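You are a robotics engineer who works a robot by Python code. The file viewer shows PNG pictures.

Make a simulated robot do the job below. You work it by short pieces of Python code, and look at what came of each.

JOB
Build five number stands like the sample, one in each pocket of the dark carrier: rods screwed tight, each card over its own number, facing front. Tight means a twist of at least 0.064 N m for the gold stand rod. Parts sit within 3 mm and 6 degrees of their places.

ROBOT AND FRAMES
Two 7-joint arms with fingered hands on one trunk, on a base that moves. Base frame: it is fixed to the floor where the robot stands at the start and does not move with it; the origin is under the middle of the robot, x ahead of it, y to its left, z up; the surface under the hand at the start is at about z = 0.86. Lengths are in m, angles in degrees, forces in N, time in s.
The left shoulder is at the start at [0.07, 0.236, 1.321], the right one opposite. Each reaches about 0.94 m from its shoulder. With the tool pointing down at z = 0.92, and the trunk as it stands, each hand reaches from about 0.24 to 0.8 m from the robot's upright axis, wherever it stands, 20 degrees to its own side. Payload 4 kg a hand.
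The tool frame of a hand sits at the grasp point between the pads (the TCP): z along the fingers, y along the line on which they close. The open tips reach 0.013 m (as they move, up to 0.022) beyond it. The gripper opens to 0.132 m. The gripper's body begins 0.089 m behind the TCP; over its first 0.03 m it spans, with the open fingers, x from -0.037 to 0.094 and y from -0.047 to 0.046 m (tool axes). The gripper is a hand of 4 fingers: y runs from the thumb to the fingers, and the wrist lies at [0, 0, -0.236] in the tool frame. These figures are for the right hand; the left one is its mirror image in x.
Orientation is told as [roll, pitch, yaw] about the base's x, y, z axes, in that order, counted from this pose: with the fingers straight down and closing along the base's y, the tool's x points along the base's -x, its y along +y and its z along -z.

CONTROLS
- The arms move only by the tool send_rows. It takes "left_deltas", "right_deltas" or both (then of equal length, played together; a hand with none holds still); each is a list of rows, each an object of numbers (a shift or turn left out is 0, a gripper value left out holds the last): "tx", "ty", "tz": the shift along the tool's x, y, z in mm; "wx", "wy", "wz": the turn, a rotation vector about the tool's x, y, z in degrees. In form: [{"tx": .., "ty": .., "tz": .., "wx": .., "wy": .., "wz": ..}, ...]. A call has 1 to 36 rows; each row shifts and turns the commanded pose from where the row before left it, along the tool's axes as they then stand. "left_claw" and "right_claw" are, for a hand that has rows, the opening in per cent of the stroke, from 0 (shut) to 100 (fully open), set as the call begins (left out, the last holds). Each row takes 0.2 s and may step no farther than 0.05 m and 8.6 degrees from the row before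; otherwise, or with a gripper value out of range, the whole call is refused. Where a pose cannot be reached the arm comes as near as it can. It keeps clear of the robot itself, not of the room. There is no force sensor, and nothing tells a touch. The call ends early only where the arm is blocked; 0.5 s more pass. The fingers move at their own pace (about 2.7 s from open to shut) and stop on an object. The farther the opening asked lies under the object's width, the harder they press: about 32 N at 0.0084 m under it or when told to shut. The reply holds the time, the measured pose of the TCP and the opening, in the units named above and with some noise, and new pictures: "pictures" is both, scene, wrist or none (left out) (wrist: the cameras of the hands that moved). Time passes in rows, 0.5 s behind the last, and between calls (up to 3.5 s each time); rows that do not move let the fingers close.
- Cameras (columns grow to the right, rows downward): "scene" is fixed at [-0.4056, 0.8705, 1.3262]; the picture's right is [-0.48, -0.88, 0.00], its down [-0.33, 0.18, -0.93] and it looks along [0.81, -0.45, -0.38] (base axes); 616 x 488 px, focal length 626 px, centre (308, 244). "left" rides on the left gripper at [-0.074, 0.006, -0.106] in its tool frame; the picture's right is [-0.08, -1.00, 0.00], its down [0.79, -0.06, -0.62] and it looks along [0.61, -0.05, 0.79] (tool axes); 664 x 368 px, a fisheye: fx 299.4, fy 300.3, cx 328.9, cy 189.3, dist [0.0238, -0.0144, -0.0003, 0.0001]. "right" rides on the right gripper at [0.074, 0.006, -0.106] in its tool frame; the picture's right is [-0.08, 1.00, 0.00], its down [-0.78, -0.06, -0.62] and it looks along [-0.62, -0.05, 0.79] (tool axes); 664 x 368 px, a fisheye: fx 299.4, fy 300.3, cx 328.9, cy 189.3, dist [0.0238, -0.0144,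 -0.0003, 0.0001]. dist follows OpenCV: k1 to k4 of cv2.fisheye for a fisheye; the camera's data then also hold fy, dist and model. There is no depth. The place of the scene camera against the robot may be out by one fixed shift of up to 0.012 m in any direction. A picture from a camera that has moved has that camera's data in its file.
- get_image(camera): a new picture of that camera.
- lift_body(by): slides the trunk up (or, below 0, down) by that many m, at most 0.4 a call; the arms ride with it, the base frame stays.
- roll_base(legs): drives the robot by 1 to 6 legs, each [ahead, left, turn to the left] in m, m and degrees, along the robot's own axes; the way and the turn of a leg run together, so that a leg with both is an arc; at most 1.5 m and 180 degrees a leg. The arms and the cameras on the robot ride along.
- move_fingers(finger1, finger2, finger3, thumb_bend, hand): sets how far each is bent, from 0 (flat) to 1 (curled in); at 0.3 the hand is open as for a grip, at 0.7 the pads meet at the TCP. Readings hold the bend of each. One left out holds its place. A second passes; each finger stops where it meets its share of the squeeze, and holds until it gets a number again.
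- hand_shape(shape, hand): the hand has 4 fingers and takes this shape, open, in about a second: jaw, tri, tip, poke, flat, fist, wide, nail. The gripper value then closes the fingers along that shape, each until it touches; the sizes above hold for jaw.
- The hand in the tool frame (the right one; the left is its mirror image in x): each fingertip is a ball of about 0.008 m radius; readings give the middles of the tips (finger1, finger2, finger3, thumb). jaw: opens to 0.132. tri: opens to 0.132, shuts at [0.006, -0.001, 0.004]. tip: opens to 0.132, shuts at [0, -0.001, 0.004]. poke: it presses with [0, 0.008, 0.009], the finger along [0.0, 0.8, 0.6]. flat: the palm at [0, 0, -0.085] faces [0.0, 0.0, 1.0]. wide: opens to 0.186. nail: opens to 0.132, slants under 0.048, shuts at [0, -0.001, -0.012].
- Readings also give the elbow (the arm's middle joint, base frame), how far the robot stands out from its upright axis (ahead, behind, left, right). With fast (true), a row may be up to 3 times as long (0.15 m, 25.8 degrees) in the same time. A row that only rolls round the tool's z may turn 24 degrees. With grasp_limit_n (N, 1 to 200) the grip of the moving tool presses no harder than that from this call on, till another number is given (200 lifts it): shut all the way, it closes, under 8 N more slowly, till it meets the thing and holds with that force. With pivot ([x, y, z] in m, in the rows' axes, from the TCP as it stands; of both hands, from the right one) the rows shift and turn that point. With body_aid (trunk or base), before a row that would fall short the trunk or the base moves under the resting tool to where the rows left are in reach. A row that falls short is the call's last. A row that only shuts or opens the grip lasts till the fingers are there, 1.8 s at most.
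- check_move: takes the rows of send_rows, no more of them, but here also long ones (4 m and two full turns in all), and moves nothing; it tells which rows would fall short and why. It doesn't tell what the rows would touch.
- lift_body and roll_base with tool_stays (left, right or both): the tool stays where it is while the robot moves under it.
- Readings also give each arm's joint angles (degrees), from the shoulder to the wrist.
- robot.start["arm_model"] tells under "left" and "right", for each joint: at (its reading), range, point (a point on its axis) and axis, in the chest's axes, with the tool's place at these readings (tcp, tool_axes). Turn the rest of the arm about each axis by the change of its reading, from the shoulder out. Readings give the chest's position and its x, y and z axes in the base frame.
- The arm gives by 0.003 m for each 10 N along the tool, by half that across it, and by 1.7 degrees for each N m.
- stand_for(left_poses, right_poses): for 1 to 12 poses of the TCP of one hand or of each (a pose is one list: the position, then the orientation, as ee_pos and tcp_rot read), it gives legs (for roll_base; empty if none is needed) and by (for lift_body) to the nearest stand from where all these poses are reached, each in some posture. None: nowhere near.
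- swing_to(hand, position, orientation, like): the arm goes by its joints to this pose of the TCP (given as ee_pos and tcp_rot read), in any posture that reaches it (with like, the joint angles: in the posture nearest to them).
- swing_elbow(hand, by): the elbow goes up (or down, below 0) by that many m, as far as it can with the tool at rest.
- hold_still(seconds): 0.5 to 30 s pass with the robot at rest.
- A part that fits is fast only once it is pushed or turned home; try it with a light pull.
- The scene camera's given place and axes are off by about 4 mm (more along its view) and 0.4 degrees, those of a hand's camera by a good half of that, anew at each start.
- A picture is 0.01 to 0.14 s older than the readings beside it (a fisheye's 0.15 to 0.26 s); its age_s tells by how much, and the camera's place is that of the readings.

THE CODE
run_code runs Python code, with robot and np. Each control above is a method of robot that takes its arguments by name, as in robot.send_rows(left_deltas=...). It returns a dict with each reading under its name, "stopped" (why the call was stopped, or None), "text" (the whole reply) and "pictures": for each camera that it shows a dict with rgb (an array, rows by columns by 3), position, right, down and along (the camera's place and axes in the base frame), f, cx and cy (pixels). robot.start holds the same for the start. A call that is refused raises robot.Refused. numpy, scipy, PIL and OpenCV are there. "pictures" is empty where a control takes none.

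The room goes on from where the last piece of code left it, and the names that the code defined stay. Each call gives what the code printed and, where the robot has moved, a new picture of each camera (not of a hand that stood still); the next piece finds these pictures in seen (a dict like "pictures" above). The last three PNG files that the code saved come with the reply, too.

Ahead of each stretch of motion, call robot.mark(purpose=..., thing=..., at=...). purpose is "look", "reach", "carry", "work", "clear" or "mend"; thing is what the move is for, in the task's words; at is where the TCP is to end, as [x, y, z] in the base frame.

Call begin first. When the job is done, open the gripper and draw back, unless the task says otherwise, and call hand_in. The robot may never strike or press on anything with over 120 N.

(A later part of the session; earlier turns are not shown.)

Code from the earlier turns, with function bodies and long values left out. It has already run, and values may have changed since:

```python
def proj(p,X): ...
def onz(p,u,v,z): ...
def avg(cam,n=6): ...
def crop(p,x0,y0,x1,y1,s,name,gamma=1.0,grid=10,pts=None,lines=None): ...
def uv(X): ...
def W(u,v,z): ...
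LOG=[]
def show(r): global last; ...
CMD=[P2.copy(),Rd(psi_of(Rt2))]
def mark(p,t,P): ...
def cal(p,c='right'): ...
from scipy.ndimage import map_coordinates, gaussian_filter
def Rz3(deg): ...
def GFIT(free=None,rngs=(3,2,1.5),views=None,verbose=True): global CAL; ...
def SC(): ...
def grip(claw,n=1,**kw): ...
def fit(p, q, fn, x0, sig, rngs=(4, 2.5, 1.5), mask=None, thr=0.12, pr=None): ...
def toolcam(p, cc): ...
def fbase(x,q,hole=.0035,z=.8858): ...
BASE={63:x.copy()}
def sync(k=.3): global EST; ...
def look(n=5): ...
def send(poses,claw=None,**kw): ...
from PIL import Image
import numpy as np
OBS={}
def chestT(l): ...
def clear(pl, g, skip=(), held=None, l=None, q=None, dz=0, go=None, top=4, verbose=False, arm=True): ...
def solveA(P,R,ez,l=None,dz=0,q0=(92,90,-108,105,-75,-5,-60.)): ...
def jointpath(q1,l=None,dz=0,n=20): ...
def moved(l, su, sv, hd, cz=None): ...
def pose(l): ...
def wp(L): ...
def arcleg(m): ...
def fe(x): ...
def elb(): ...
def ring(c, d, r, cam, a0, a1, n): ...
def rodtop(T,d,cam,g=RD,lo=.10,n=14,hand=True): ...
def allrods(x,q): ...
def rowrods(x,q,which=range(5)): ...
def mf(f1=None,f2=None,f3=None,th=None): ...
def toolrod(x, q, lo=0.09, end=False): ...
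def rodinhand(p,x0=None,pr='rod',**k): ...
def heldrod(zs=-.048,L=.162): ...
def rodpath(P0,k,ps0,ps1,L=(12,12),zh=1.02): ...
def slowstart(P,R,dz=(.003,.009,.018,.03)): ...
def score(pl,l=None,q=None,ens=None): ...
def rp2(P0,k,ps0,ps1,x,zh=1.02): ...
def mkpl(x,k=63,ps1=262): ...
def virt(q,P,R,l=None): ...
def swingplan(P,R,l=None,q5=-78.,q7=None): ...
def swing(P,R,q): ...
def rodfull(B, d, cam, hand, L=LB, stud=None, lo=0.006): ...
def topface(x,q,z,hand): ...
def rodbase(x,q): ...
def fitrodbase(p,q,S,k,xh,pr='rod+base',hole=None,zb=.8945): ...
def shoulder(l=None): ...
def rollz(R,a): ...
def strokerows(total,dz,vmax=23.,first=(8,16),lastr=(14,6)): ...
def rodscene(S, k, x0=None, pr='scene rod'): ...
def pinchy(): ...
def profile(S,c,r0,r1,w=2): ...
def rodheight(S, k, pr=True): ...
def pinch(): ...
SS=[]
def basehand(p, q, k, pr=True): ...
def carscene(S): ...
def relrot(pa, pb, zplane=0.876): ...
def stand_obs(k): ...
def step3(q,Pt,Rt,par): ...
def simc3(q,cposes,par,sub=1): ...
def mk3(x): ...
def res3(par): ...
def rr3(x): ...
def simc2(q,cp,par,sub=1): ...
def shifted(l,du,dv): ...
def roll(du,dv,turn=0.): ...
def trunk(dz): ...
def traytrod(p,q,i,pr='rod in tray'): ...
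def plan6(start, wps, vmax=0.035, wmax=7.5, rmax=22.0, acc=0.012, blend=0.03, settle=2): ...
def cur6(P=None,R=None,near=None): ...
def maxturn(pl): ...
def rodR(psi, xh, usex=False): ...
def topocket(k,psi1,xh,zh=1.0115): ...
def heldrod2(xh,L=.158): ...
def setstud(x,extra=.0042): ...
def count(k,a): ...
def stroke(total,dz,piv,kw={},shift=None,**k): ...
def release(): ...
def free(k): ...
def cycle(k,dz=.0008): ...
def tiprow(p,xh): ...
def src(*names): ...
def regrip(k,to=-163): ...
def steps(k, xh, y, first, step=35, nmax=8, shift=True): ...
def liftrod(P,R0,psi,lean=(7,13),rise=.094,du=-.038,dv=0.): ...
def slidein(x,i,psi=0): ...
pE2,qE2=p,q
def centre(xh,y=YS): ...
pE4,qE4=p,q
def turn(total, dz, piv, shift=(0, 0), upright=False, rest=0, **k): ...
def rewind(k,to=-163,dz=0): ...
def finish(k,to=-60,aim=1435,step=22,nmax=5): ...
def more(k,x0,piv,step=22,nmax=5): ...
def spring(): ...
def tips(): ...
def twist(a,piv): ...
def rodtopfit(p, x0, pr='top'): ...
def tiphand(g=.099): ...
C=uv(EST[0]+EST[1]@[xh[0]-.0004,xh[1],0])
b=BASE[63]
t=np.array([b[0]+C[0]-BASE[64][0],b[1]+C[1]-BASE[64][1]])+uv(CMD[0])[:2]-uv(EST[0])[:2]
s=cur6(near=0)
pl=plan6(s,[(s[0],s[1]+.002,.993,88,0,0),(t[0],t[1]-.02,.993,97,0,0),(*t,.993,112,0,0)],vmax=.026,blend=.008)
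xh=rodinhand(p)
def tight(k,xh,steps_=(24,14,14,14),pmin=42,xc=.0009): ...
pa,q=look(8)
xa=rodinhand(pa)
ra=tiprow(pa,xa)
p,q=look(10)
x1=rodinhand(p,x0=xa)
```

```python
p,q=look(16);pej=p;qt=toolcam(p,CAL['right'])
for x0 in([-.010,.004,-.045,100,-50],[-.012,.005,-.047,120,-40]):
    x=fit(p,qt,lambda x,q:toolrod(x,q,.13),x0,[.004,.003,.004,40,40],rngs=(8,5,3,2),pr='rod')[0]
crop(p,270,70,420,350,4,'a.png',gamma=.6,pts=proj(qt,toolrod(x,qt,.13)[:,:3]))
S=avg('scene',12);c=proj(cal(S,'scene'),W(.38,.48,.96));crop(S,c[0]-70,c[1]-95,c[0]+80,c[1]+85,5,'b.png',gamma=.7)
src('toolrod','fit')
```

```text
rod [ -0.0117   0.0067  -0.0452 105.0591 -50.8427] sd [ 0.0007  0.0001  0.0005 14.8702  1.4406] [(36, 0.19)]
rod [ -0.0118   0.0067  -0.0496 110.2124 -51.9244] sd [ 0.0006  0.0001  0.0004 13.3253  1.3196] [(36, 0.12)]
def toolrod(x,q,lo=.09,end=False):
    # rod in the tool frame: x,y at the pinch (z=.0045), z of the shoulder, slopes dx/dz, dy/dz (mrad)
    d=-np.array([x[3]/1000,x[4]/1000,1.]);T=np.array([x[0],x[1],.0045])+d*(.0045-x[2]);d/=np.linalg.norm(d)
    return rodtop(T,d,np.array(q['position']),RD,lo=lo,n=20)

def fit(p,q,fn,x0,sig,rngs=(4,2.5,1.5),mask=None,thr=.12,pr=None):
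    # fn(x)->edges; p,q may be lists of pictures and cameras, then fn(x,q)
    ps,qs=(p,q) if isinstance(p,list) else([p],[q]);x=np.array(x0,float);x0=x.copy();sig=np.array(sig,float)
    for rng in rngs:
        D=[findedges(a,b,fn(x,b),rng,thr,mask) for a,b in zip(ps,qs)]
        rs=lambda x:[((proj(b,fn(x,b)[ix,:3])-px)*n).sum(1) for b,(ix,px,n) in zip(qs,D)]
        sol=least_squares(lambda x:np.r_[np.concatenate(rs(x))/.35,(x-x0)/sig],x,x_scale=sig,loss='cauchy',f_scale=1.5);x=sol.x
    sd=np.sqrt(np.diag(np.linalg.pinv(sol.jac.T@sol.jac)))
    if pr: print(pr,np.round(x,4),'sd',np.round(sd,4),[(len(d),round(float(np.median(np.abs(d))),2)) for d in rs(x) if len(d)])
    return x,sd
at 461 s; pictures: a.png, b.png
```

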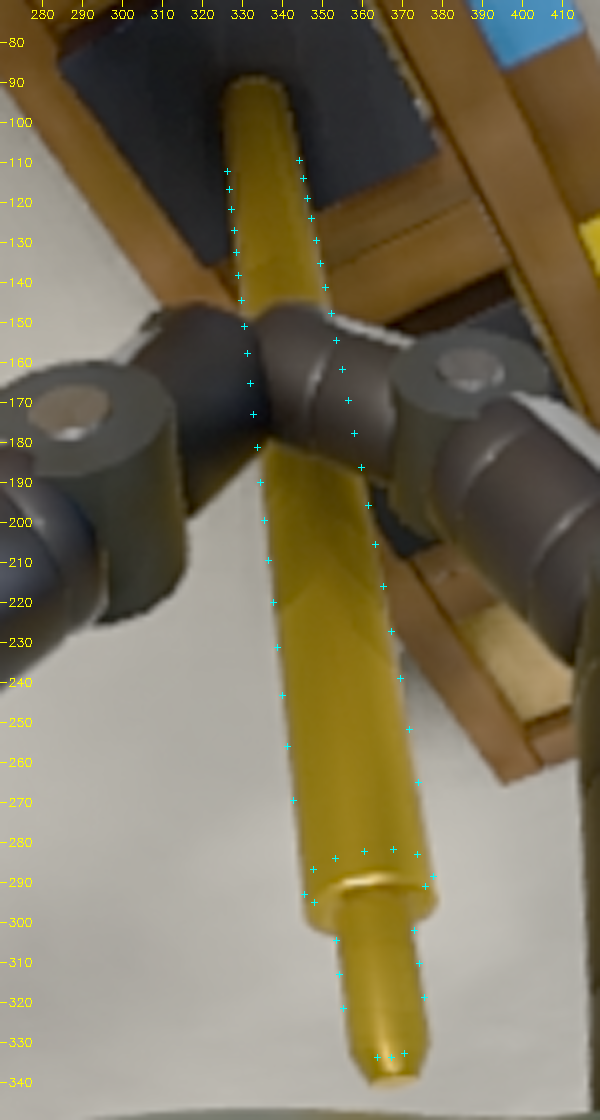

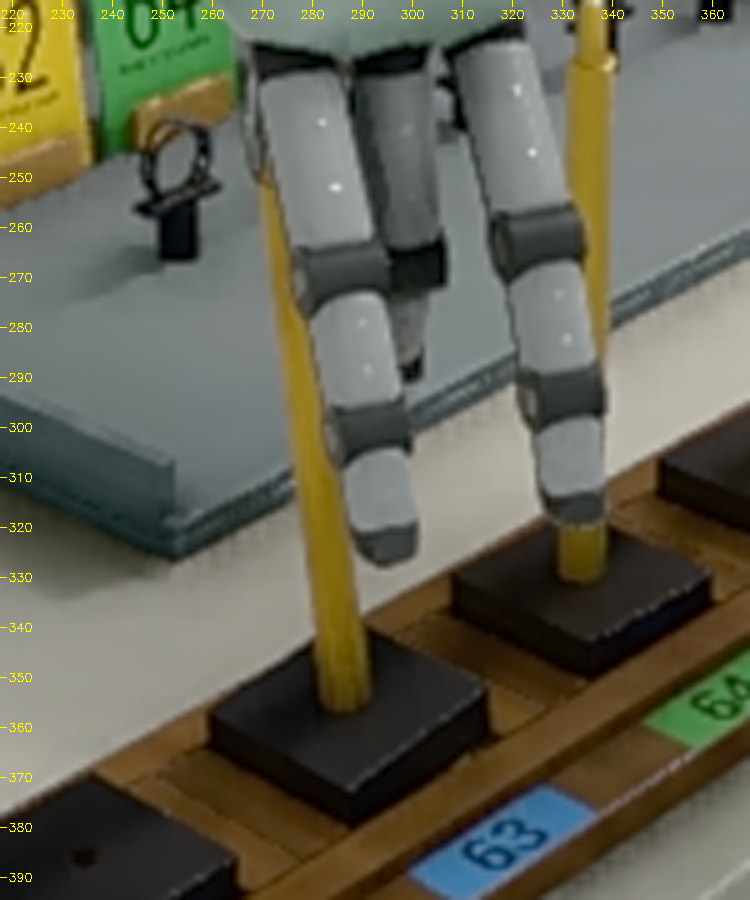

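```python
mark('mend','stand rod',CMD[0]);grip(24,n=1);tips()
p,q=look(8);xh=rodinhand(p);S=avg('scene',12);SS.append(S)
for k in(63,64,65): rodheight(S,k)
c=proj(cal(S,'scene'),W(.38,.42,.96));crop(S,c[0]-90,c[1]-95,c[0]+110,c[1]+105,4,'b.png',gamma=.7)
```

```text
t 462.1 stop None uvz [0.3839 0.4774 0.9937] rpy [ 0.   0.1 63.1] gap 0.0319 q [99.1, 29.3, -113.8, 100.5, -69.5, 4.2, 54.8] chest 1.3665
  meas [0.3839 0.479  0.9936] psi 62.9 meas-cmd mm [1.  0.7 0.1] deg(tool) [ 0.1  -0.08  0.1 ]
  rows 1 dt 1.2
  tips [[23.7, 101.4, -10.8], [-0.2, 23.6, 5.5], [-22.6, 102.5, -12.9], [0.2, -25.0, 3.7]] [0.02, 0.6, 0.01, 0.6] tip 0.0319
rod [ 0.0005  0.0011 -0.0502 25.8009  0.8761] sd [0.0004 0.     0.0003 7.6528 0.8838] [(57, 0.2)]
  base [ 0.3805  0.4799 -1.2102] tip row 239.96 -> gap -7.41 | foot row 357.16 -> gap 1.63 col off nan
  base [ 0.3791  0.3904 -2.3242] tip row 214.66 -> gap 0.27 | foot row 330.54 -> gap 1.41 col off -0.4
  base [ 0.3782  0.2997 -0.9465] tip row 198.35 -> gap -0.29 | foot row 306.94 -> gap 1.49 col off -0.9
at 462 s; pictures: scene, right, b.png
```

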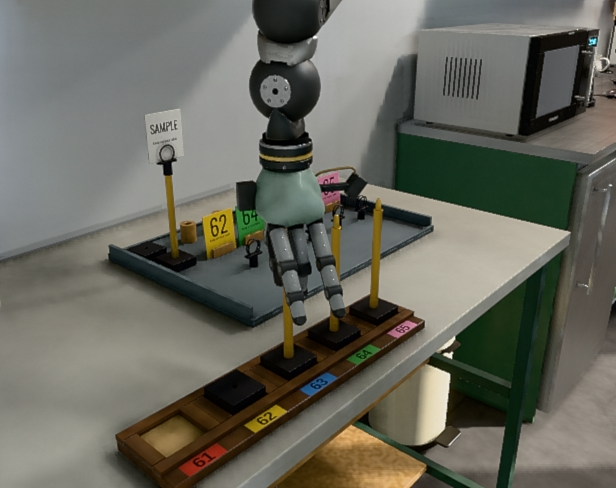

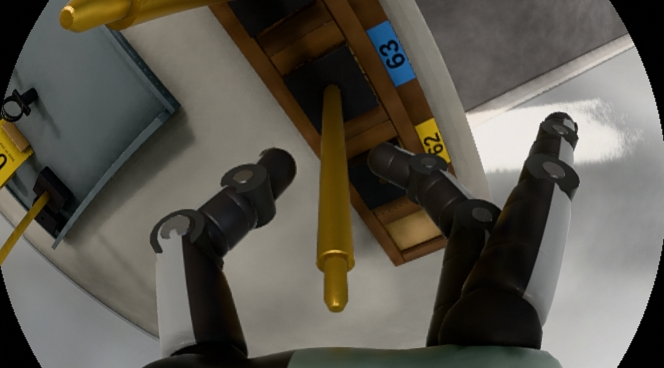

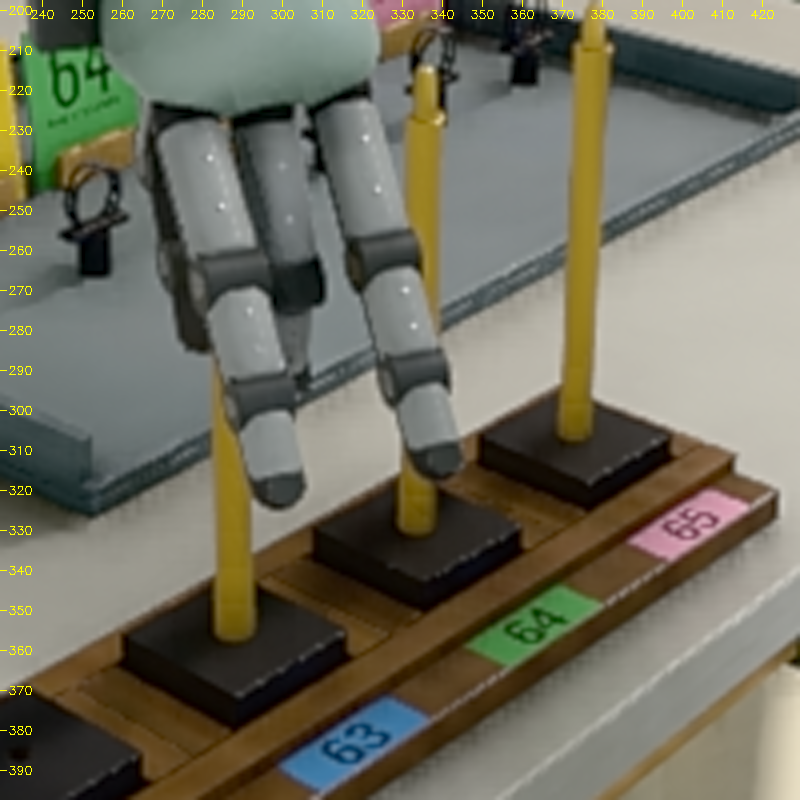

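```python
C=uv(EST[0]+EST[1]@[xh[0]-.0011,xh[1],0]);print('rod 63 at',C)
t=np.array([.3795,.2982])+uv(CMD[0])[:2]-uv(EST[0])[:2];s=cur6(near=0);print(t,s)
mark('mend','stand rod',W(*t,.994))
pl=plan6(s,[(s[0]-.001,s[1]-.002,.994,88,0,0),(.3809+t[0]-.3795,.389,.994,90,0,0),(t[0],t[1]+.02,.994,91,0,0),(*t,.994,92,0,0)],vmax=.034,blend=.008)
clear([tuple(CMD)]+pl,.031,held=tiphand(),go=.132,top=5)
send(pl,fast=True);p,q=look(8);xh=rodinhand(p)
```

```text
rod 63 at [0.3832 0.4792 0.9937]
[0.3788 0.2982] [ 0.3832  0.4782  0.9935 62.9947 -0.0375 -0.0596]
  model0: err 0 margin 13 (j4) elbow z 1.405..1.421 end [0.489 0.059 1.417] [ 108   55 -125  131  -68   -5   27] dq 6
  model1: err 0 margin 13 (j4) elbow z 1.405..1.419 end [0.489 0.058 1.414] [ 107   56 -124  131  -69   -5   27] dq 6
  gaps: R63 8 (f2 at [0.383 0.478 0.994]); R64 8 (f2 at [0.38  0.391 0.994]); R65 9 (f2 at [0.379 0.298 0.994]); P63 18 (palm at [0.383 0.478 0.994]); P64 18 (palm at [0.381 0.414 0.994]); shelf 53 (arm at [0.379 0.319 0.994])
t 464.6 stop None uvz [0.3779 0.2968 0.9932] rpy [ 0.1 -0.3 91.8] gap 0.0319 q [106.4, 56.4, -123.4, 130.9, -68.9, -5.9, 26.3] chest 1.3658
  meas [0.3783 0.2993 0.9926] psi 91.71 meas-cmd mm [-0.5  1.  -1.4] deg(tool) [ 0.13 -0.35  0.29]
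  rows 12 dt 2.5
rod [ 0.0005 -0.0009 -0.0512 -5.6372 -1.9722] sd [0.0003 0.     0.0004 9.6011 1.1294] [(50, 0.12)]
at 465 s; pictures: scene, right
```

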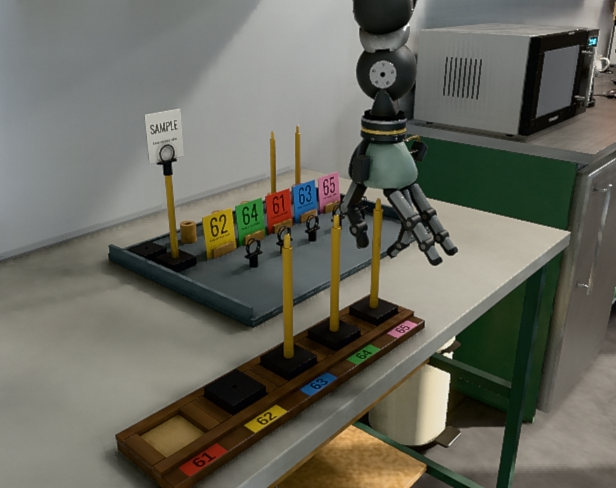

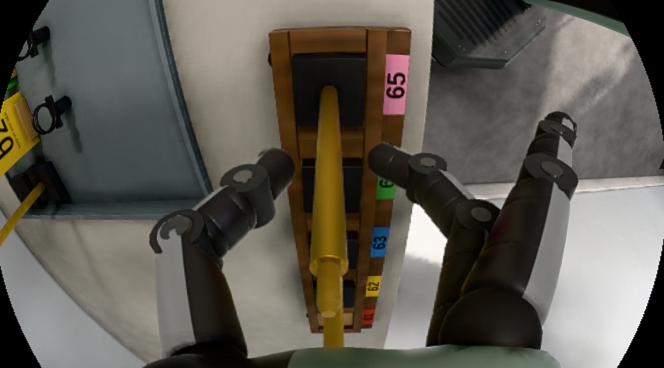

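```python
def shrow(p,xh):
    qt=toolcam(p,CAL['right']);d=-np.array([xh[3]/1000,xh[4]/1000,1.]);T=np.array([xh[0],xh[1],.0045])+d*(.0045-xh[2]);c=proj(qt,T+[.0059,0,0])
    im=p['frgb'][...,:2].sum(2);rr_=np.arange(c[1]-14,c[1]+14,.1);pf=np.mean([map_coordinates(im,[rr_,np.full_like(rr_,c[0]+o)],order=1) for o in(-4,-2,0,2,4)],0)
    g=pf[:-25]-pf[25:];return rr_[np.argmax(g)]+1.25
def tight(k,xh,steps_=(22,10,10,10,10),pmin=42,xc=.0012):
    d=np.array([xh[0]-xc,xh[1]-.0002,0])
    mark('work','stand rod',CMD[0])
    if np.linalg.norm(d)>.0005: send([(CMD[0]+CMD[1]@d,CMD[1].copy())])
    grip(0,n=2,grasp_limit_n=200);tips();p,q=look(10);x0=rodinhand(p,x0=[xc,0,xh[2],0,0]);PS=[p];xr=[xc,x0[1],xh[2],0,0];r0=shrow(p,xr);ok=False
    for step in steps_:
        if cur6(near=90)[3]-step<pmin: break
        twist(step,(0,x0[1]));count(k,step);p,q=look(10);x1=rodinhand(p,x0=x0);r1=shrow(p,xr);PS.append(p);print('   shoulder row change',round(r1-r0,1),'x change',round(1000*(x1[0]-x0[0]),1),'gap',last['right_finger_gap'])
        if abs(r1-r0)>2.0: ok=True;break
    Image.fromarray(np.hstack([crop(p,300,135,370,330,4,None,gamma=.8) for p in PS])).save('a.png');return ok
def twist(a,piv):
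    ang=np.cumsum(np.r_[5,np.full(max(1,int(np.ceil((a-9)/8))),(a-9)/max(1,int(np.ceil((a-9)/8)))),3.4,.55,.05]) if a>12 else np.cumsum(np.r_[.4*a,.6*a-.6,.55,.05])
    piv=np.array([piv[0],piv[1],.0045]);C=CMD[0]+CMD[1]@piv;R0=CMD[1].copy()
    return send([(C-Rz3(-t)@R0@piv,Rz3(-t)@R0) for t in ang])
print(tight(65,xh,steps_=(10,9,9,9)))
```

```text
t 465.2 stop None uvz [0.3795 0.2986 0.9922] rpy [ 0.  -0.2 91.7] gap 0.0319 q [106.3, 56.3, -123.4, 130.4, -68.8, -5.8, 25.9] chest 1.3658
  meas [0.3813 0.2991 0.9922] psi 91.76 meas-cmd mm [ 1.6  0.1 -1.5] deg(tool) [ 0.13 -0.21  0.17]
  rows 1 dt 0.6
t 467.9 stop None uvz [0.379  0.2987 0.9917] rpy [ 0.1 -0.2 91.7] gap 0.0078 q [106.2, 56.3, -123.3, 130.4, -68.8, -5.8, 25.9] chest 1.3657
  meas [0.3813 0.3    0.9915] psi 91.72 meas-cmd mm [ 1.6  1.  -2.2] deg(tool) [-0.03 -0.21  0.2 ]
  rows 2 dt 2.7
  tips [[22.9, 77.4, 3.5], [0.2, 11.4, 4.1], [-23.5, 80.6, 3.0], [-0.1, -10.6, 2.1]] [0.26, 0.68, 0.24, 0.68] tip 0.0078
rod [ 0.0002  0.0006 -0.0523 -6.4353 -6.9863] sd [0.0004 0.     0.0003 9.2073 0.8685] [(38, 0.2)]
t 469.1 stop None uvz [0.3777 0.2988 0.9934] rpy [ 0.2  0.  81.8] gap 0.0078 q [105.7, 56.3, -122.3, 130.4, -69.6, -5.4, 36.0] chest 1.3657
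  meas [0.3797 0.2999 0.9937] psi 81.89 meas-cmd mm [-0.1  0.9  0.7] deg(tool) [-0.19  0.11 -0.02]
  rows 4 dt 1.2
  turned so far 1503
rod [ 0.0004  0.0006 -0.0532 11.2879 -2.897 ] sd [0.0004 0.     0.0003 9.3617 0.896 ] [(42, 0.23)]
   shoulder row change -1.5 x change 0.1 gap 0.0078
t 470.0 stop None uvz [0.3786 0.2984 0.9934] rpy [ 0.3 -0.2 73.2] gap 0.0078 q [105.1, 56.8, -121.6, 130.4, -70.0, -5.5, 44.5] chest 1.3658
  meas [0.3791 0.2986 0.9937] psi 73.13 meas-cmd mm [-0.4 -0.4  0.5] deg(tool) [-0.19 -0.06 -0.27]
  rows 4 dt 0.9
  turned so far 1512
rod [  0.       0.0006  -0.0524  -9.5514 -11.5397] sd [0.0004 0.     0.0003 8.4028 0.8514] [(40, 0.16)]
   shoulder row change 1.6 x change -0.2 gap 0.0078
t 471.3 stop None uvz [0.3787 0.2979 0.9934] rpy [-0.1  0.2 64.1] gap 0.0056 q [105.1, 56.3, -122.2, 130.3, -69.8, -6.0, 53.8] chest 1.3687
  meas [0.379  0.2974 0.9935] psi 63.99 meas-cmd mm [-0.2 -1.3  0.2] deg(tool) [ 0.23  0.17 -0.04]
  rows 4 dt 1.3
  turned so far 1521
rod [-0.0045  0.     -0.0487 32.8817  7.7287] sd [ 0.0005  0.0001  0.0004 11.1564  1.1876] [(35, 0.16)]
   shoulder row change -4.1 x change -4.8 gap 0.0056
True
at 471 s; pictures: scene, right, a.png
```

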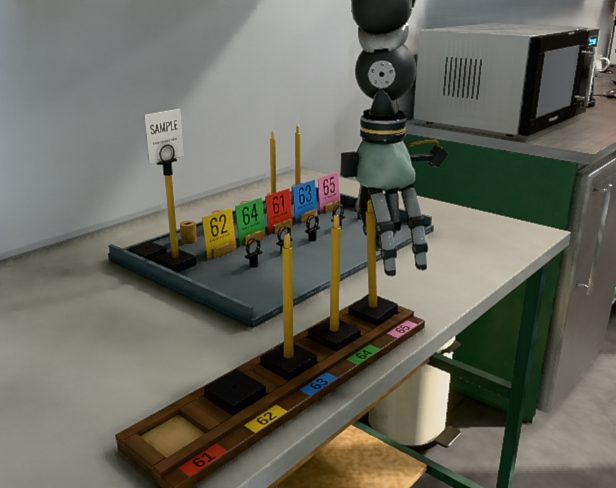

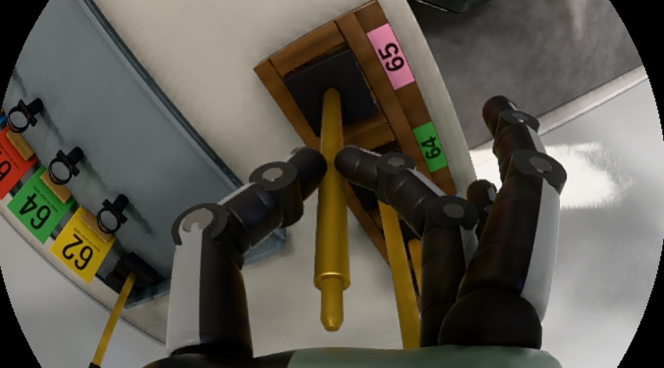

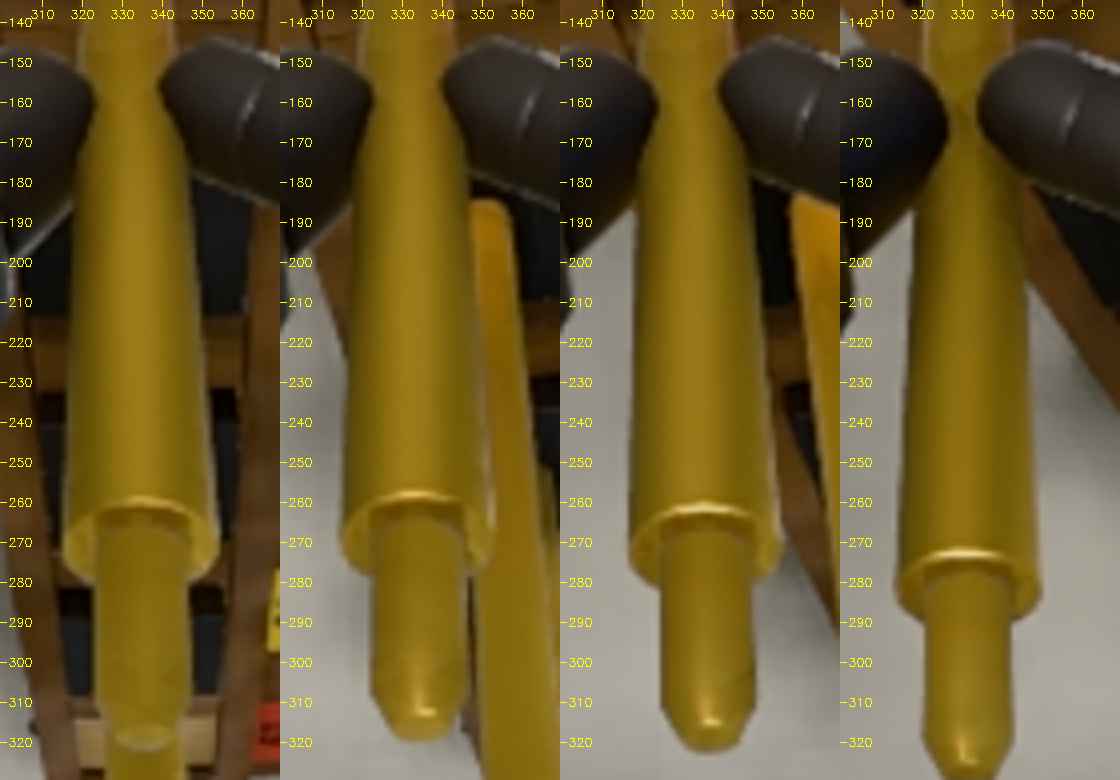

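```python
p,q=look(16);x1=rodinhand(p,x0=[-.0045,0,-.049,30,8]);print(last['clock']);r=robot.get_image(camera='right');print(r['text'])
S=avg('scene',16)
c=proj(cal(S,'scene'),W(.378,.3,.92));a=crop(S,c[0]-45,c[1]-50,c[0]+45,c[1]+40,8,None,gamma=.6);b=crop(SS[-1],c[0]-45,c[1]-50,c[0]+45,c[1]+40,8,None,gamma=.6);Image.fromarray(np.hstack([b,a])).save('b.png')
crop(p,270,40,420,350,4,'a.png',gamma=.6)
```

```text
rod [-0.0047  0.     -0.0485 37.2628  8.1637] sd [0.0005 0.0001 0.0004 9.9347 1.1235] [(34, 0.17)]
471.3
taken
at 471 s; pictures: b.png, a.png
```

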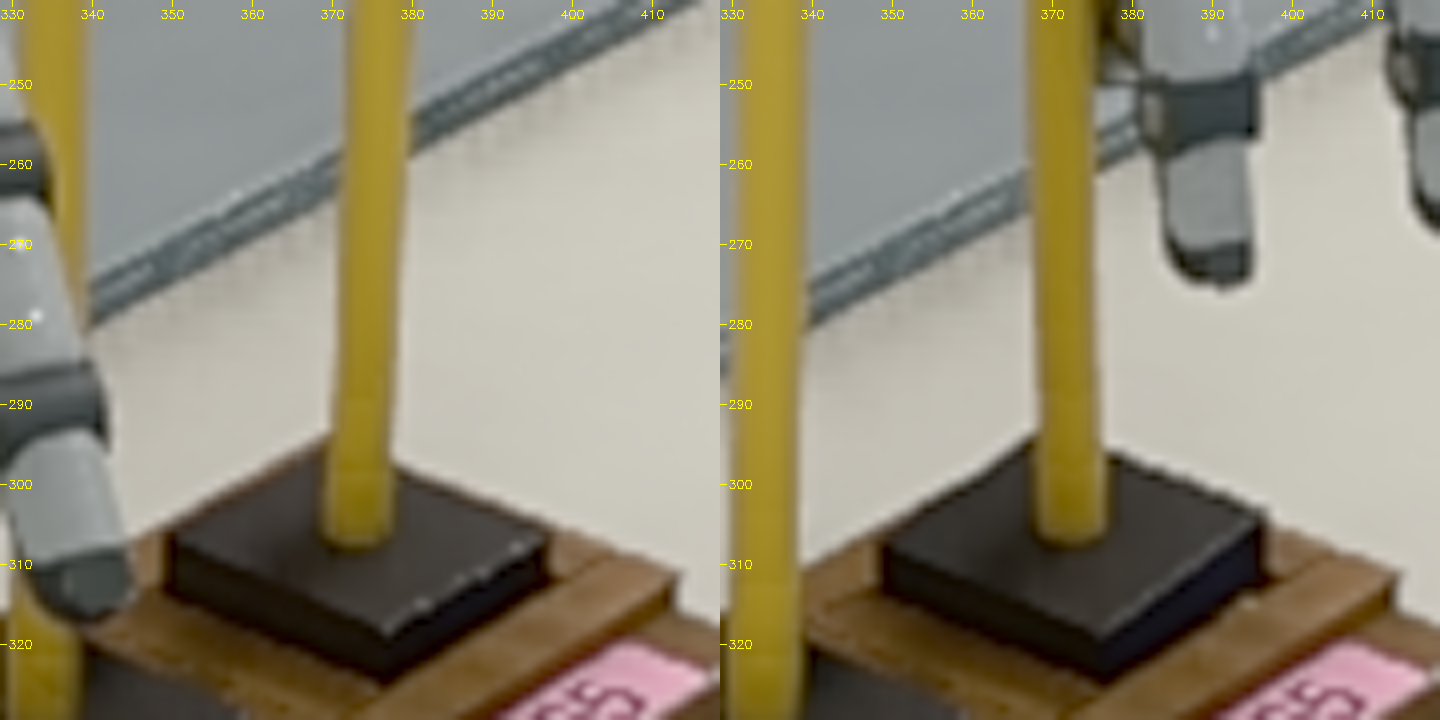

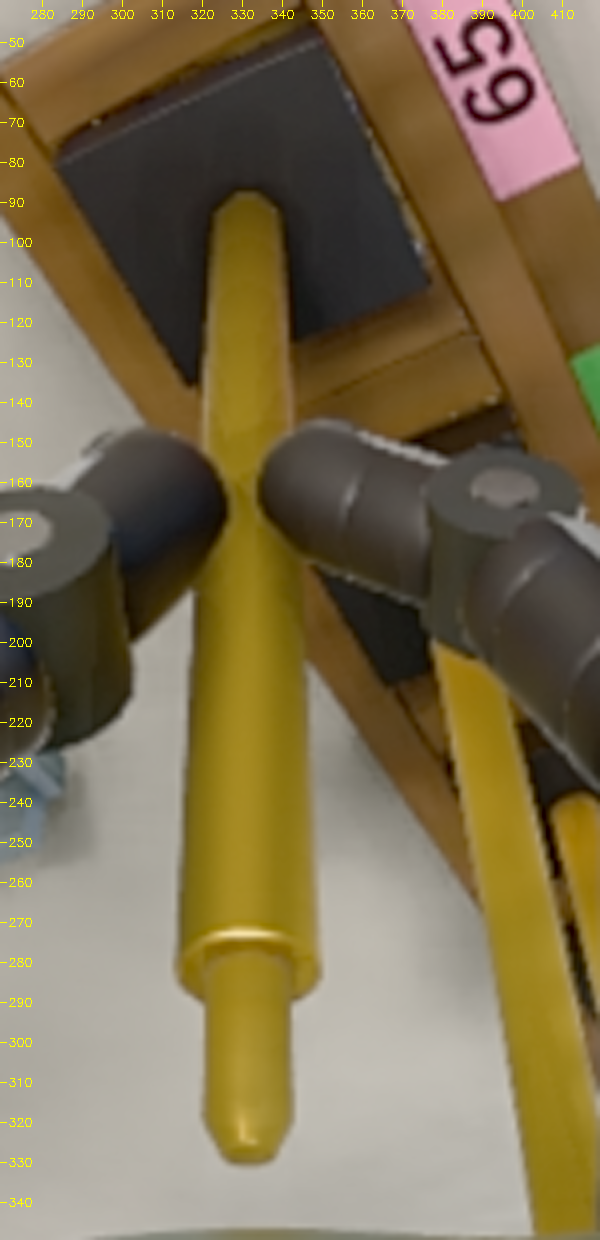

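```python
pp0=p
show(robot.hold_still(seconds=.5));tips();p,q=look(16);x1=rodinhand(p,x0=x1);pp1=p
mark('clear','stand rod',CMD[0]);grip(24,n=1);tips();p,q=look(32);xh=rodinhand(p);pp2=p
Image.fromarray(np.hstack([crop(p,300,135,370,345,4,None,gamma=.8) for p in(pp0,pp1,pp2)])).save('a.png')
from scipy.ndimage import gaussian_filter
g=pp2['frgb'][120:335,305:365,:2].sum(2);h=g-gaussian_filter(g,(5,.8));Image.fromarray(np.clip(128+h*18,0,255).astype(np.uint8)).resize((60*5,215*5),Image.BICUBIC).save('b.png')
```

```text
t 471.9 stop None uvz [0.3786 0.2986 0.9925] rpy [-0.2  0.2 64.1] gap 0.0 q [105.2, 56.2, -122.1, 130.2, -69.9, -5.9, 53.9] chest 1.3687
  tips [[22.6, 101.7, -11.3], [0.3, 5.7, 4.8], [-22.3, 100.8, -9.9], [0.5, -10.1, 4.3]] [0.02, 0.71, 0.03, 0.7] tip 0.0
rod [ 0.0057 -0.0006 -0.0555 27.4583 -8.7608] sd [ 0.0014  0.0001  0.0012 13.7105  1.8295] [(18, 0.24)]
t 473.8 stop None uvz [0.3795 0.2983 0.9948] rpy [-0.2  0.2 64.2] gap 0.0311 q [105.1, 56.2, -122.1, 130.2, -69.8, -6.0, 53.8] chest 1.3687
  meas [0.3809 0.2996 0.9943] psi 64.05 meas-cmd mm [1.7 1.2 1. ] deg(tool) [ 0.2  -0.02 -0.07]
  rows 1 dt 1.9
  tips [[22.8, 101.7, -12.0], [0.2, 24.9, 5.2], [-23.8, 101.7, -12.4], [-0.6, -25.2, 3.5]] [0.01, 0.6, 0.02, 0.61] tip 0.0311
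rod [-0.0002  0.0007 -0.0501 16.4379  2.4178] sd [0.0003 0.     0.0003 8.1106 0.9277] [(58, 0.2)]
at 474 s; pictures: scene, right, a.png, b.png
```

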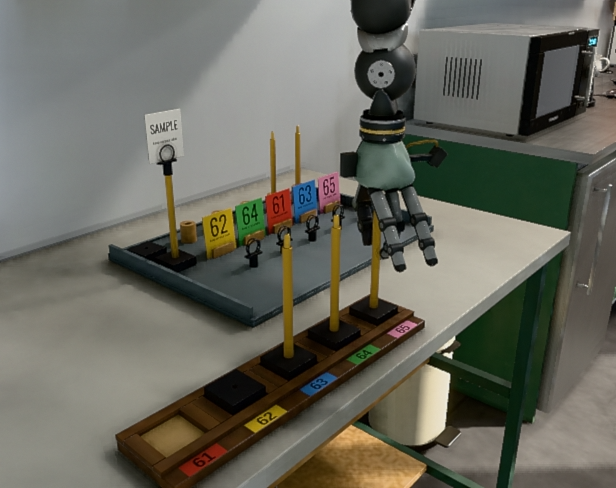

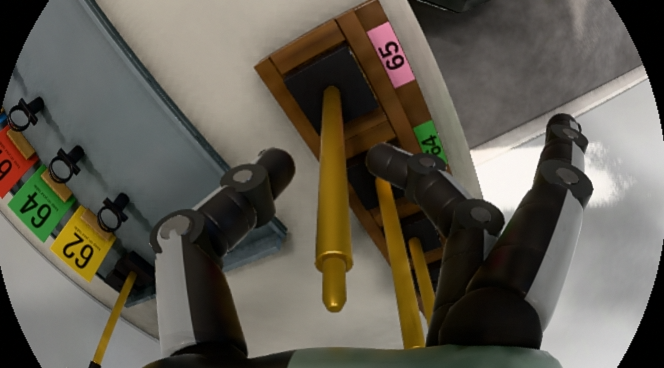

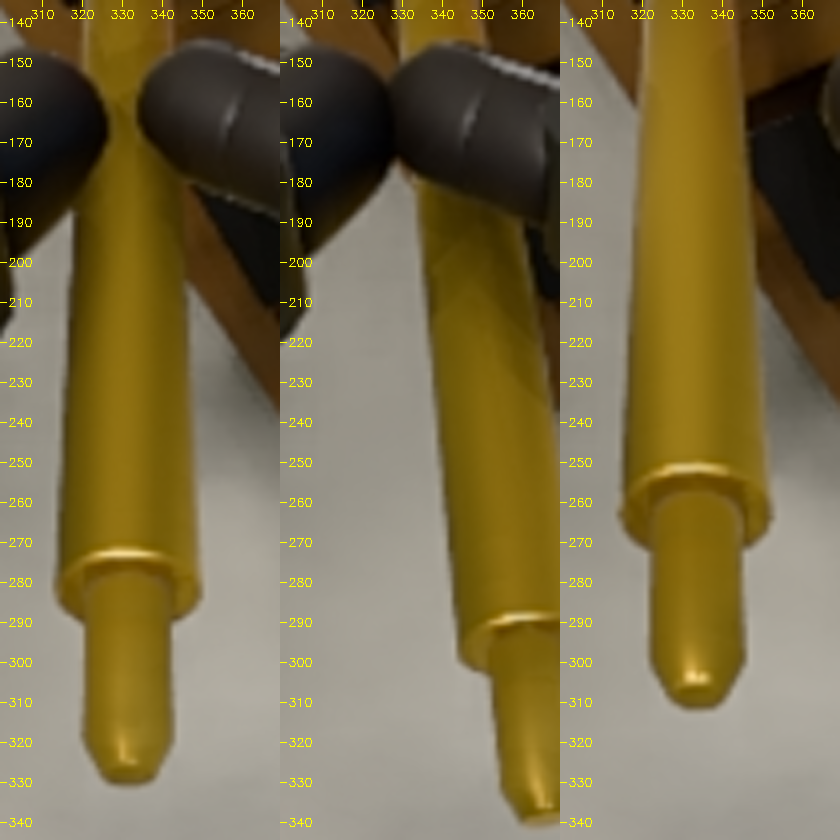

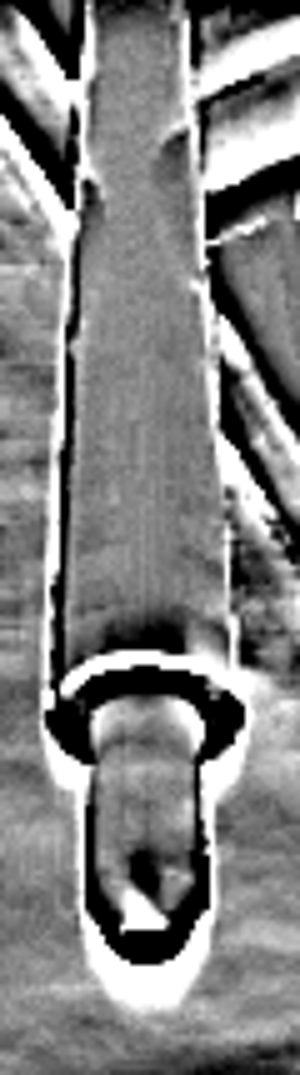

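```python
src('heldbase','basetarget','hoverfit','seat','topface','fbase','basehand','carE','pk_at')
for n in('E','s_base','traywallL','trayfloor','lip','hold1','s_rod','s_card'): print(n,[np.round(x,4).tolist() if not isinstance(x,str) else x for x in OBS[n]])
a=crop(pE2,400,0,560,160,6,None,gamma=.5);b=crop(pE4,340,0,470,130,7,None,gamma=.5);Image.fromarray(a).save('a.png');Image.fromarray(b).save('b.png')
```

```text
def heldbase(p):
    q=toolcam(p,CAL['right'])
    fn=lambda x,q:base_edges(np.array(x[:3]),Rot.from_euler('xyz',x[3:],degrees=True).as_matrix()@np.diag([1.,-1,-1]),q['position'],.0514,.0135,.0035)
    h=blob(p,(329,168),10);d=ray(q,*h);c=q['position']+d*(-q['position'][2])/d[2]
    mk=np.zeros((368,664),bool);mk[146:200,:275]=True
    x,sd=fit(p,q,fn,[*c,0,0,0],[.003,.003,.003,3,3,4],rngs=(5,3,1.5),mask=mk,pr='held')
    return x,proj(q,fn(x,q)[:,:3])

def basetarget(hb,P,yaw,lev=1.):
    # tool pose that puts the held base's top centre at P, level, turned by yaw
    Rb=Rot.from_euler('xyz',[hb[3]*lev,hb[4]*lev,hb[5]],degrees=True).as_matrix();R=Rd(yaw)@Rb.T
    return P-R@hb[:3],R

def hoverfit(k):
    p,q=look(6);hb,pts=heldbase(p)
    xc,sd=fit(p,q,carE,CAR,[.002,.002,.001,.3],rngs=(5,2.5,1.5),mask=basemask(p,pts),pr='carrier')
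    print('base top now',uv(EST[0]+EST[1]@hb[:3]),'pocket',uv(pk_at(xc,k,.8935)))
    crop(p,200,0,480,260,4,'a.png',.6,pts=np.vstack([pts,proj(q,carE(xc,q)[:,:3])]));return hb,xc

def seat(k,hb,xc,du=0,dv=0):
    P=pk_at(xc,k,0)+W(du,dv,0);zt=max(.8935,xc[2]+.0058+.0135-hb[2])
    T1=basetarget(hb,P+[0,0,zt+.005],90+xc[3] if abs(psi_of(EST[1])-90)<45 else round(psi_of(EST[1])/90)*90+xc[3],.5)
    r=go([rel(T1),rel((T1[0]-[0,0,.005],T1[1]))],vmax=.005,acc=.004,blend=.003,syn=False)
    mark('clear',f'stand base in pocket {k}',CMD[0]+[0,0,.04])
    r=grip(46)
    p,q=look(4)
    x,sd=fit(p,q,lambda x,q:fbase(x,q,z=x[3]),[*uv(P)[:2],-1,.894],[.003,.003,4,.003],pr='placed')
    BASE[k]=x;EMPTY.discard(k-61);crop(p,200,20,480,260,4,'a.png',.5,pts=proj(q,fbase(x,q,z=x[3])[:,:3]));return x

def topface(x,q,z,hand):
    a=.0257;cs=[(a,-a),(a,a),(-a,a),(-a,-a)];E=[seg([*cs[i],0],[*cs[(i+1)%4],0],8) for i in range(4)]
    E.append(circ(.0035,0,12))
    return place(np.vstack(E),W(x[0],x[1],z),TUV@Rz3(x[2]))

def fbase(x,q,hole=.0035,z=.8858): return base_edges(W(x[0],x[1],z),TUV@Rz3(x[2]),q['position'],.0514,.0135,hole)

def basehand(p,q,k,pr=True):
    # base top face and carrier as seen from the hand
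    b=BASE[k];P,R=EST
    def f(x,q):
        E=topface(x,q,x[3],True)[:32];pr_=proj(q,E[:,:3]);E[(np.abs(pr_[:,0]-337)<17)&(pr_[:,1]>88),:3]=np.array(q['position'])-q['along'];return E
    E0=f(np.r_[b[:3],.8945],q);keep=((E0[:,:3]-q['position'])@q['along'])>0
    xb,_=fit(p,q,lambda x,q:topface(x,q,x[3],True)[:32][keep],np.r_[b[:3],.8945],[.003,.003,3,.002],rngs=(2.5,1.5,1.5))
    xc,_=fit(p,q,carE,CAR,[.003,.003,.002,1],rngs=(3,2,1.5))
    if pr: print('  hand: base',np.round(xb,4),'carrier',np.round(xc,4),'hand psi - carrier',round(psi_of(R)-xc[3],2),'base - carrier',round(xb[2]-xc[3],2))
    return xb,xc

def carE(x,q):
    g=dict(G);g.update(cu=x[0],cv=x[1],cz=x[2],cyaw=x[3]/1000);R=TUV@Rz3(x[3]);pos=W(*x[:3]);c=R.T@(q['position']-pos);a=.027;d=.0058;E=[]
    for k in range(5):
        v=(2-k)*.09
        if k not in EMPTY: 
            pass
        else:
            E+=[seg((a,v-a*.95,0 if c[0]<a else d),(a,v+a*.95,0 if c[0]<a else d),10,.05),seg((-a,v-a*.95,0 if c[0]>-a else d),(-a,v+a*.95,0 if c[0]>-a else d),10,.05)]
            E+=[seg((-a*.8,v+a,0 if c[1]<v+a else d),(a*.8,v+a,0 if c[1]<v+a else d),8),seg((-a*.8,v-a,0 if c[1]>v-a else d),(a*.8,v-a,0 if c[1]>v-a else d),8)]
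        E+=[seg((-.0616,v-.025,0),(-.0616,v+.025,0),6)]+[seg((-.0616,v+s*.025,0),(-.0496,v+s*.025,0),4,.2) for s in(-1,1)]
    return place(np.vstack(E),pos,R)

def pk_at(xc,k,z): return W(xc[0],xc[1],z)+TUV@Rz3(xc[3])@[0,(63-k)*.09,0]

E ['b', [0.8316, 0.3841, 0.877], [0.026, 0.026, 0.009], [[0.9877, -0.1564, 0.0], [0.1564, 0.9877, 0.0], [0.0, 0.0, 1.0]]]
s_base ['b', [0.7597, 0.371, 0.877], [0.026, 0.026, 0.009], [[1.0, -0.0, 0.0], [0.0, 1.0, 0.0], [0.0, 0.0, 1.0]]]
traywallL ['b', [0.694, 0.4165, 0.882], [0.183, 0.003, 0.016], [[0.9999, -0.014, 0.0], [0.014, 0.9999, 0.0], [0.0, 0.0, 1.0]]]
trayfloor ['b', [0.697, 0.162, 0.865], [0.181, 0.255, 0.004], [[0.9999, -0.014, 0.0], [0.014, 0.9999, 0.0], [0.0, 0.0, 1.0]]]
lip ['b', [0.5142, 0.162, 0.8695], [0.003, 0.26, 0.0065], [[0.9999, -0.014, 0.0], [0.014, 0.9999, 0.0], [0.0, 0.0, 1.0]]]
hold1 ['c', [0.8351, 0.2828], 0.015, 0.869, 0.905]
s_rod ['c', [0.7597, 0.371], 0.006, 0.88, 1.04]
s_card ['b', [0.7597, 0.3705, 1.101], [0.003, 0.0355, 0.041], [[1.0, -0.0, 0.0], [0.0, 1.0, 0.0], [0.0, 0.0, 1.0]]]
at 474 s; pictures: a.png, b.png
```

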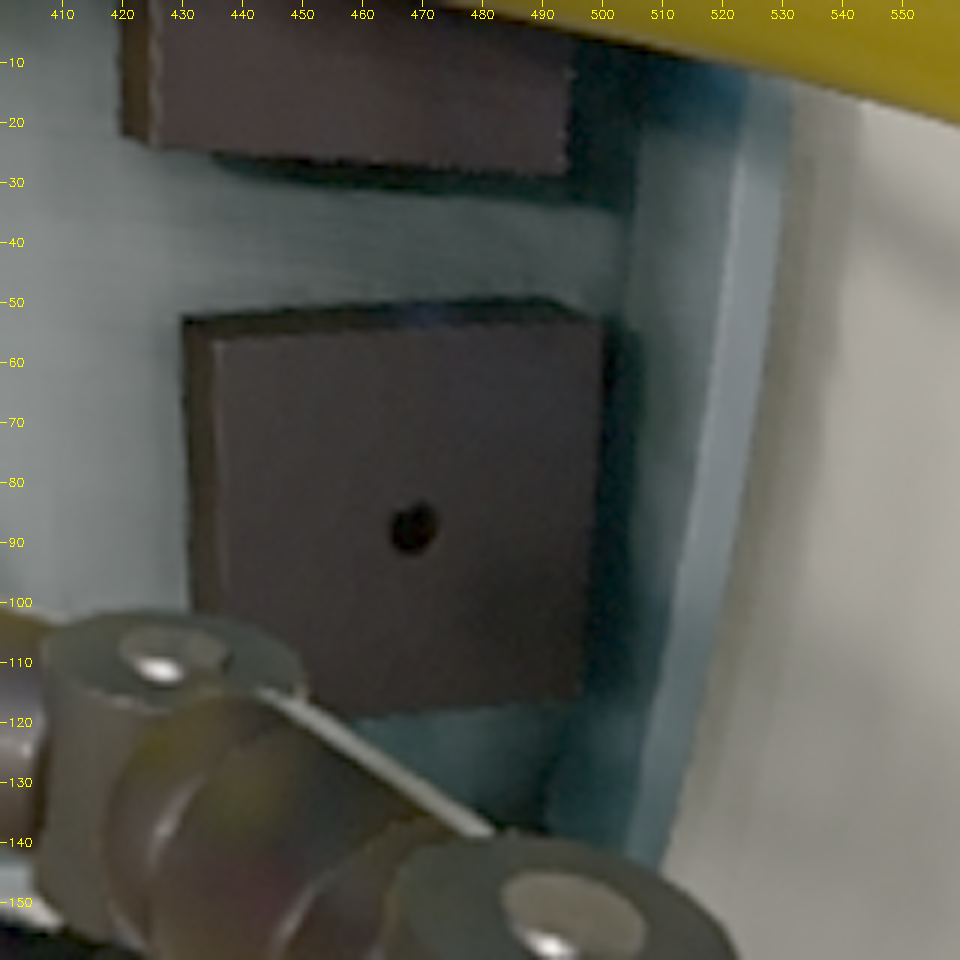

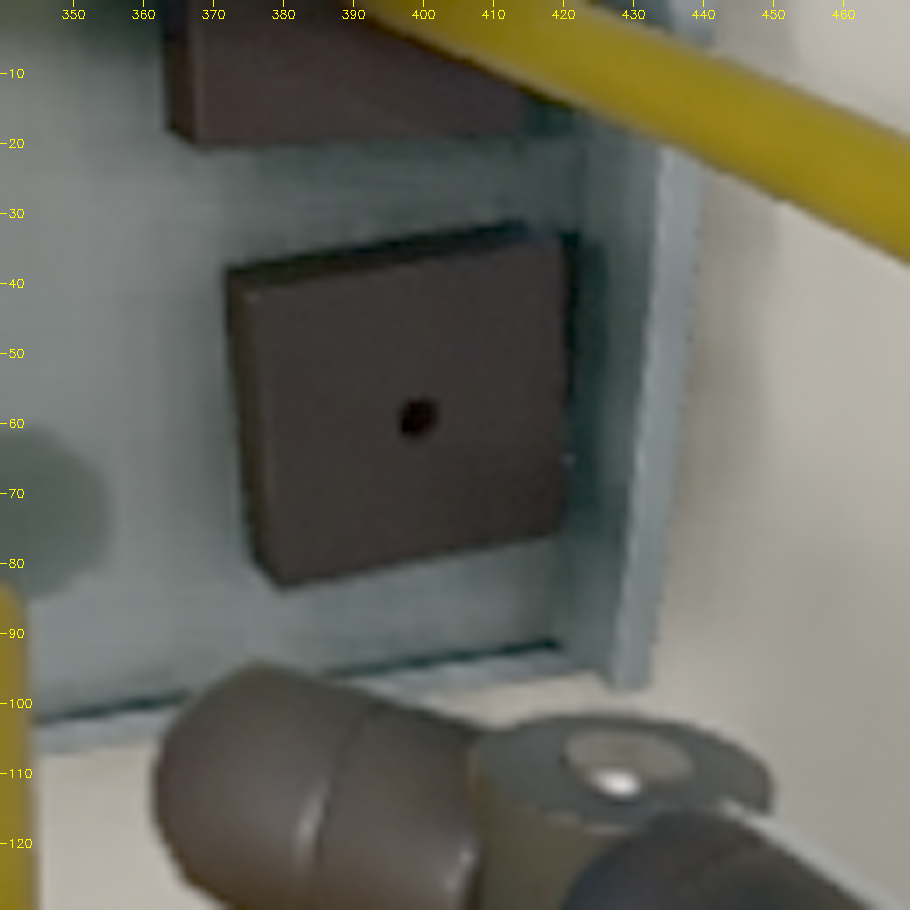

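```python
for p,q in((pE2,qE2),(pE4,qE4)):
    x,sd=fit(p,q,lambda x,q:fbase(x,q,z=x[3]),[.8316,.3841,9,.8858],[.003,.003,4,.002],pr='E')
def P_(q,px,z): return np.round(uv(onz(q,*px,z)),4)
print('sample far top corners',P_(qE2,(425,24),.8858),P_(qE2,(494.5,28.5),.8858),'|',P_(qE4,(367.5,21),.8858),P_(qE4,(414,19),.8858))
print('E corners',[P_(qE2,c,.8858) for c in((436,56.5),(500,52.5),(496.5,115.5))],'|',[P_(qE4,c,.8858) for c in((375,41),(419.5,33.5),(419.5,75.5),(380,83.5))])
for z in(.892,.897): print('wall top inner',z,P_(qE2,(523,20),z),P_(qE2,(512,100),z),P_(qE4,(433.5,20),z),P_(qE4,(427,95),z),'outer',P_(qE4,(439.5,20),z))
print('wall foot',P_(qE2,(506,20),.869),P_(qE4,(423,20),.869),P_(qE4,(420,91),.869))
print('lip foot',P_(qE4,(410,92.3),.869),P_(qE4,(350,101),.869),'lip top inner',P_(qE4,(410,94),.876),P_(qE4,(350,102.7),.876),'outer',P_(qE4,(410,98),.876))
# finger tip paths against bend, from the log
T=np.array([[l['right_bend'][1],*np.array(l['right_fingertips'])[1,1:]*1000,l['right_bend'][3],*np.array(l['right_fingertips'])[3,1:]*1000] for l in LOG if 'right_bend' in l])
for b in np.arange(.3,.76,.04):
    m=np.abs(T[:,0]-b)<.015;n=np.abs(T[:,3]-b)<.015;print(round(b,2),m.sum(),np.round(T[m,:3].mean(0),2) if m.any() else '',n.sum(),np.round(T[n,3:].mean(0),2) if n.any() else '')
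```

```text
E [0.8298 0.3804 6.195  0.888 ] sd [0.0002 0.0003 0.3147 0.0006] [(29, 0.08)]
E [0.8294 0.3804 5.9454 0.8891] sd [0.0004 0.0004 0.3969 0.0009] [(40, 0.09)]
sample far top corners [0.7849 0.3449 0.8858] [0.7842 0.3978 0.8858] | [0.785  0.3454 0.8858] [0.7852 0.3972 0.8858]
E corners [array([0.8077, 0.3538, 0.8858]), array([0.8018, 0.4047, 0.8858]), array([0.8534, 0.411 , 0.8858])] | [array([0.8073, 0.3534, 0.8858]), array([0.8019, 0.4049, 0.8858]), array([0.8532, 0.4096, 0.8858]), array([0.8579, 0.3601, 0.8858])]
wall top inner 0.892 [0.7742 0.4176 0.892 ] [0.837  0.4187 0.892 ] [0.7849 0.4174 0.892 ] [0.8771 0.4192 0.892 ] outer [0.7849 0.4249 0.892 ]
wall top inner 0.897 [0.7739 0.4142 0.897 ] [0.835  0.4152 0.897 ] [0.7836 0.4143 0.897 ] [0.8742 0.4161 0.897 ] outer [0.7836 0.4217 0.897 ]
wall foot [0.7782 0.4172 0.869 ] [0.7909 0.4177 0.869 ] [0.8835 0.4224 0.869 ]
lip foot [0.8837 0.4081 0.869 ] [0.8842 0.3293 0.869 ] lip top inner [0.8821 0.4045 0.876 ] [0.8825 0.3273 0.876 ] outer [0.8878 0.4051 0.876 ]
0.3 4 [ 0.3  73.4   5.63] 3 [  0.31 -73.4    4.9 ]
0.34 0  0 
0.38 0  0 
0.42 0  0 
0.46 0  0 
0.5 21 [ 0.51 39.86  4.93] 20 [  0.51 -41.68   3.44]
0.54 7 [ 0.54 34.21  4.89] 24 [  0.55 -33.95   3.33]
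0.58 10 [ 0.57 28.81  4.76] 2 [  0.58 -29.8    3.7 ]
0.62 42 [ 0.61 22.42  4.91] 33 [  0.62 -22.32   3.5 ]
0.66 52 [ 0.66 15.18  3.37] 4 [  0.66 -16.42   2.82]
0.7 16 [0.7  9.88 3.39] 66 [ 0.7  -9.42  3.37]
0.74 1 [0.73 3.1  2.1 ] 0
at 474 s; pictures: none, as the robot has not moved
```

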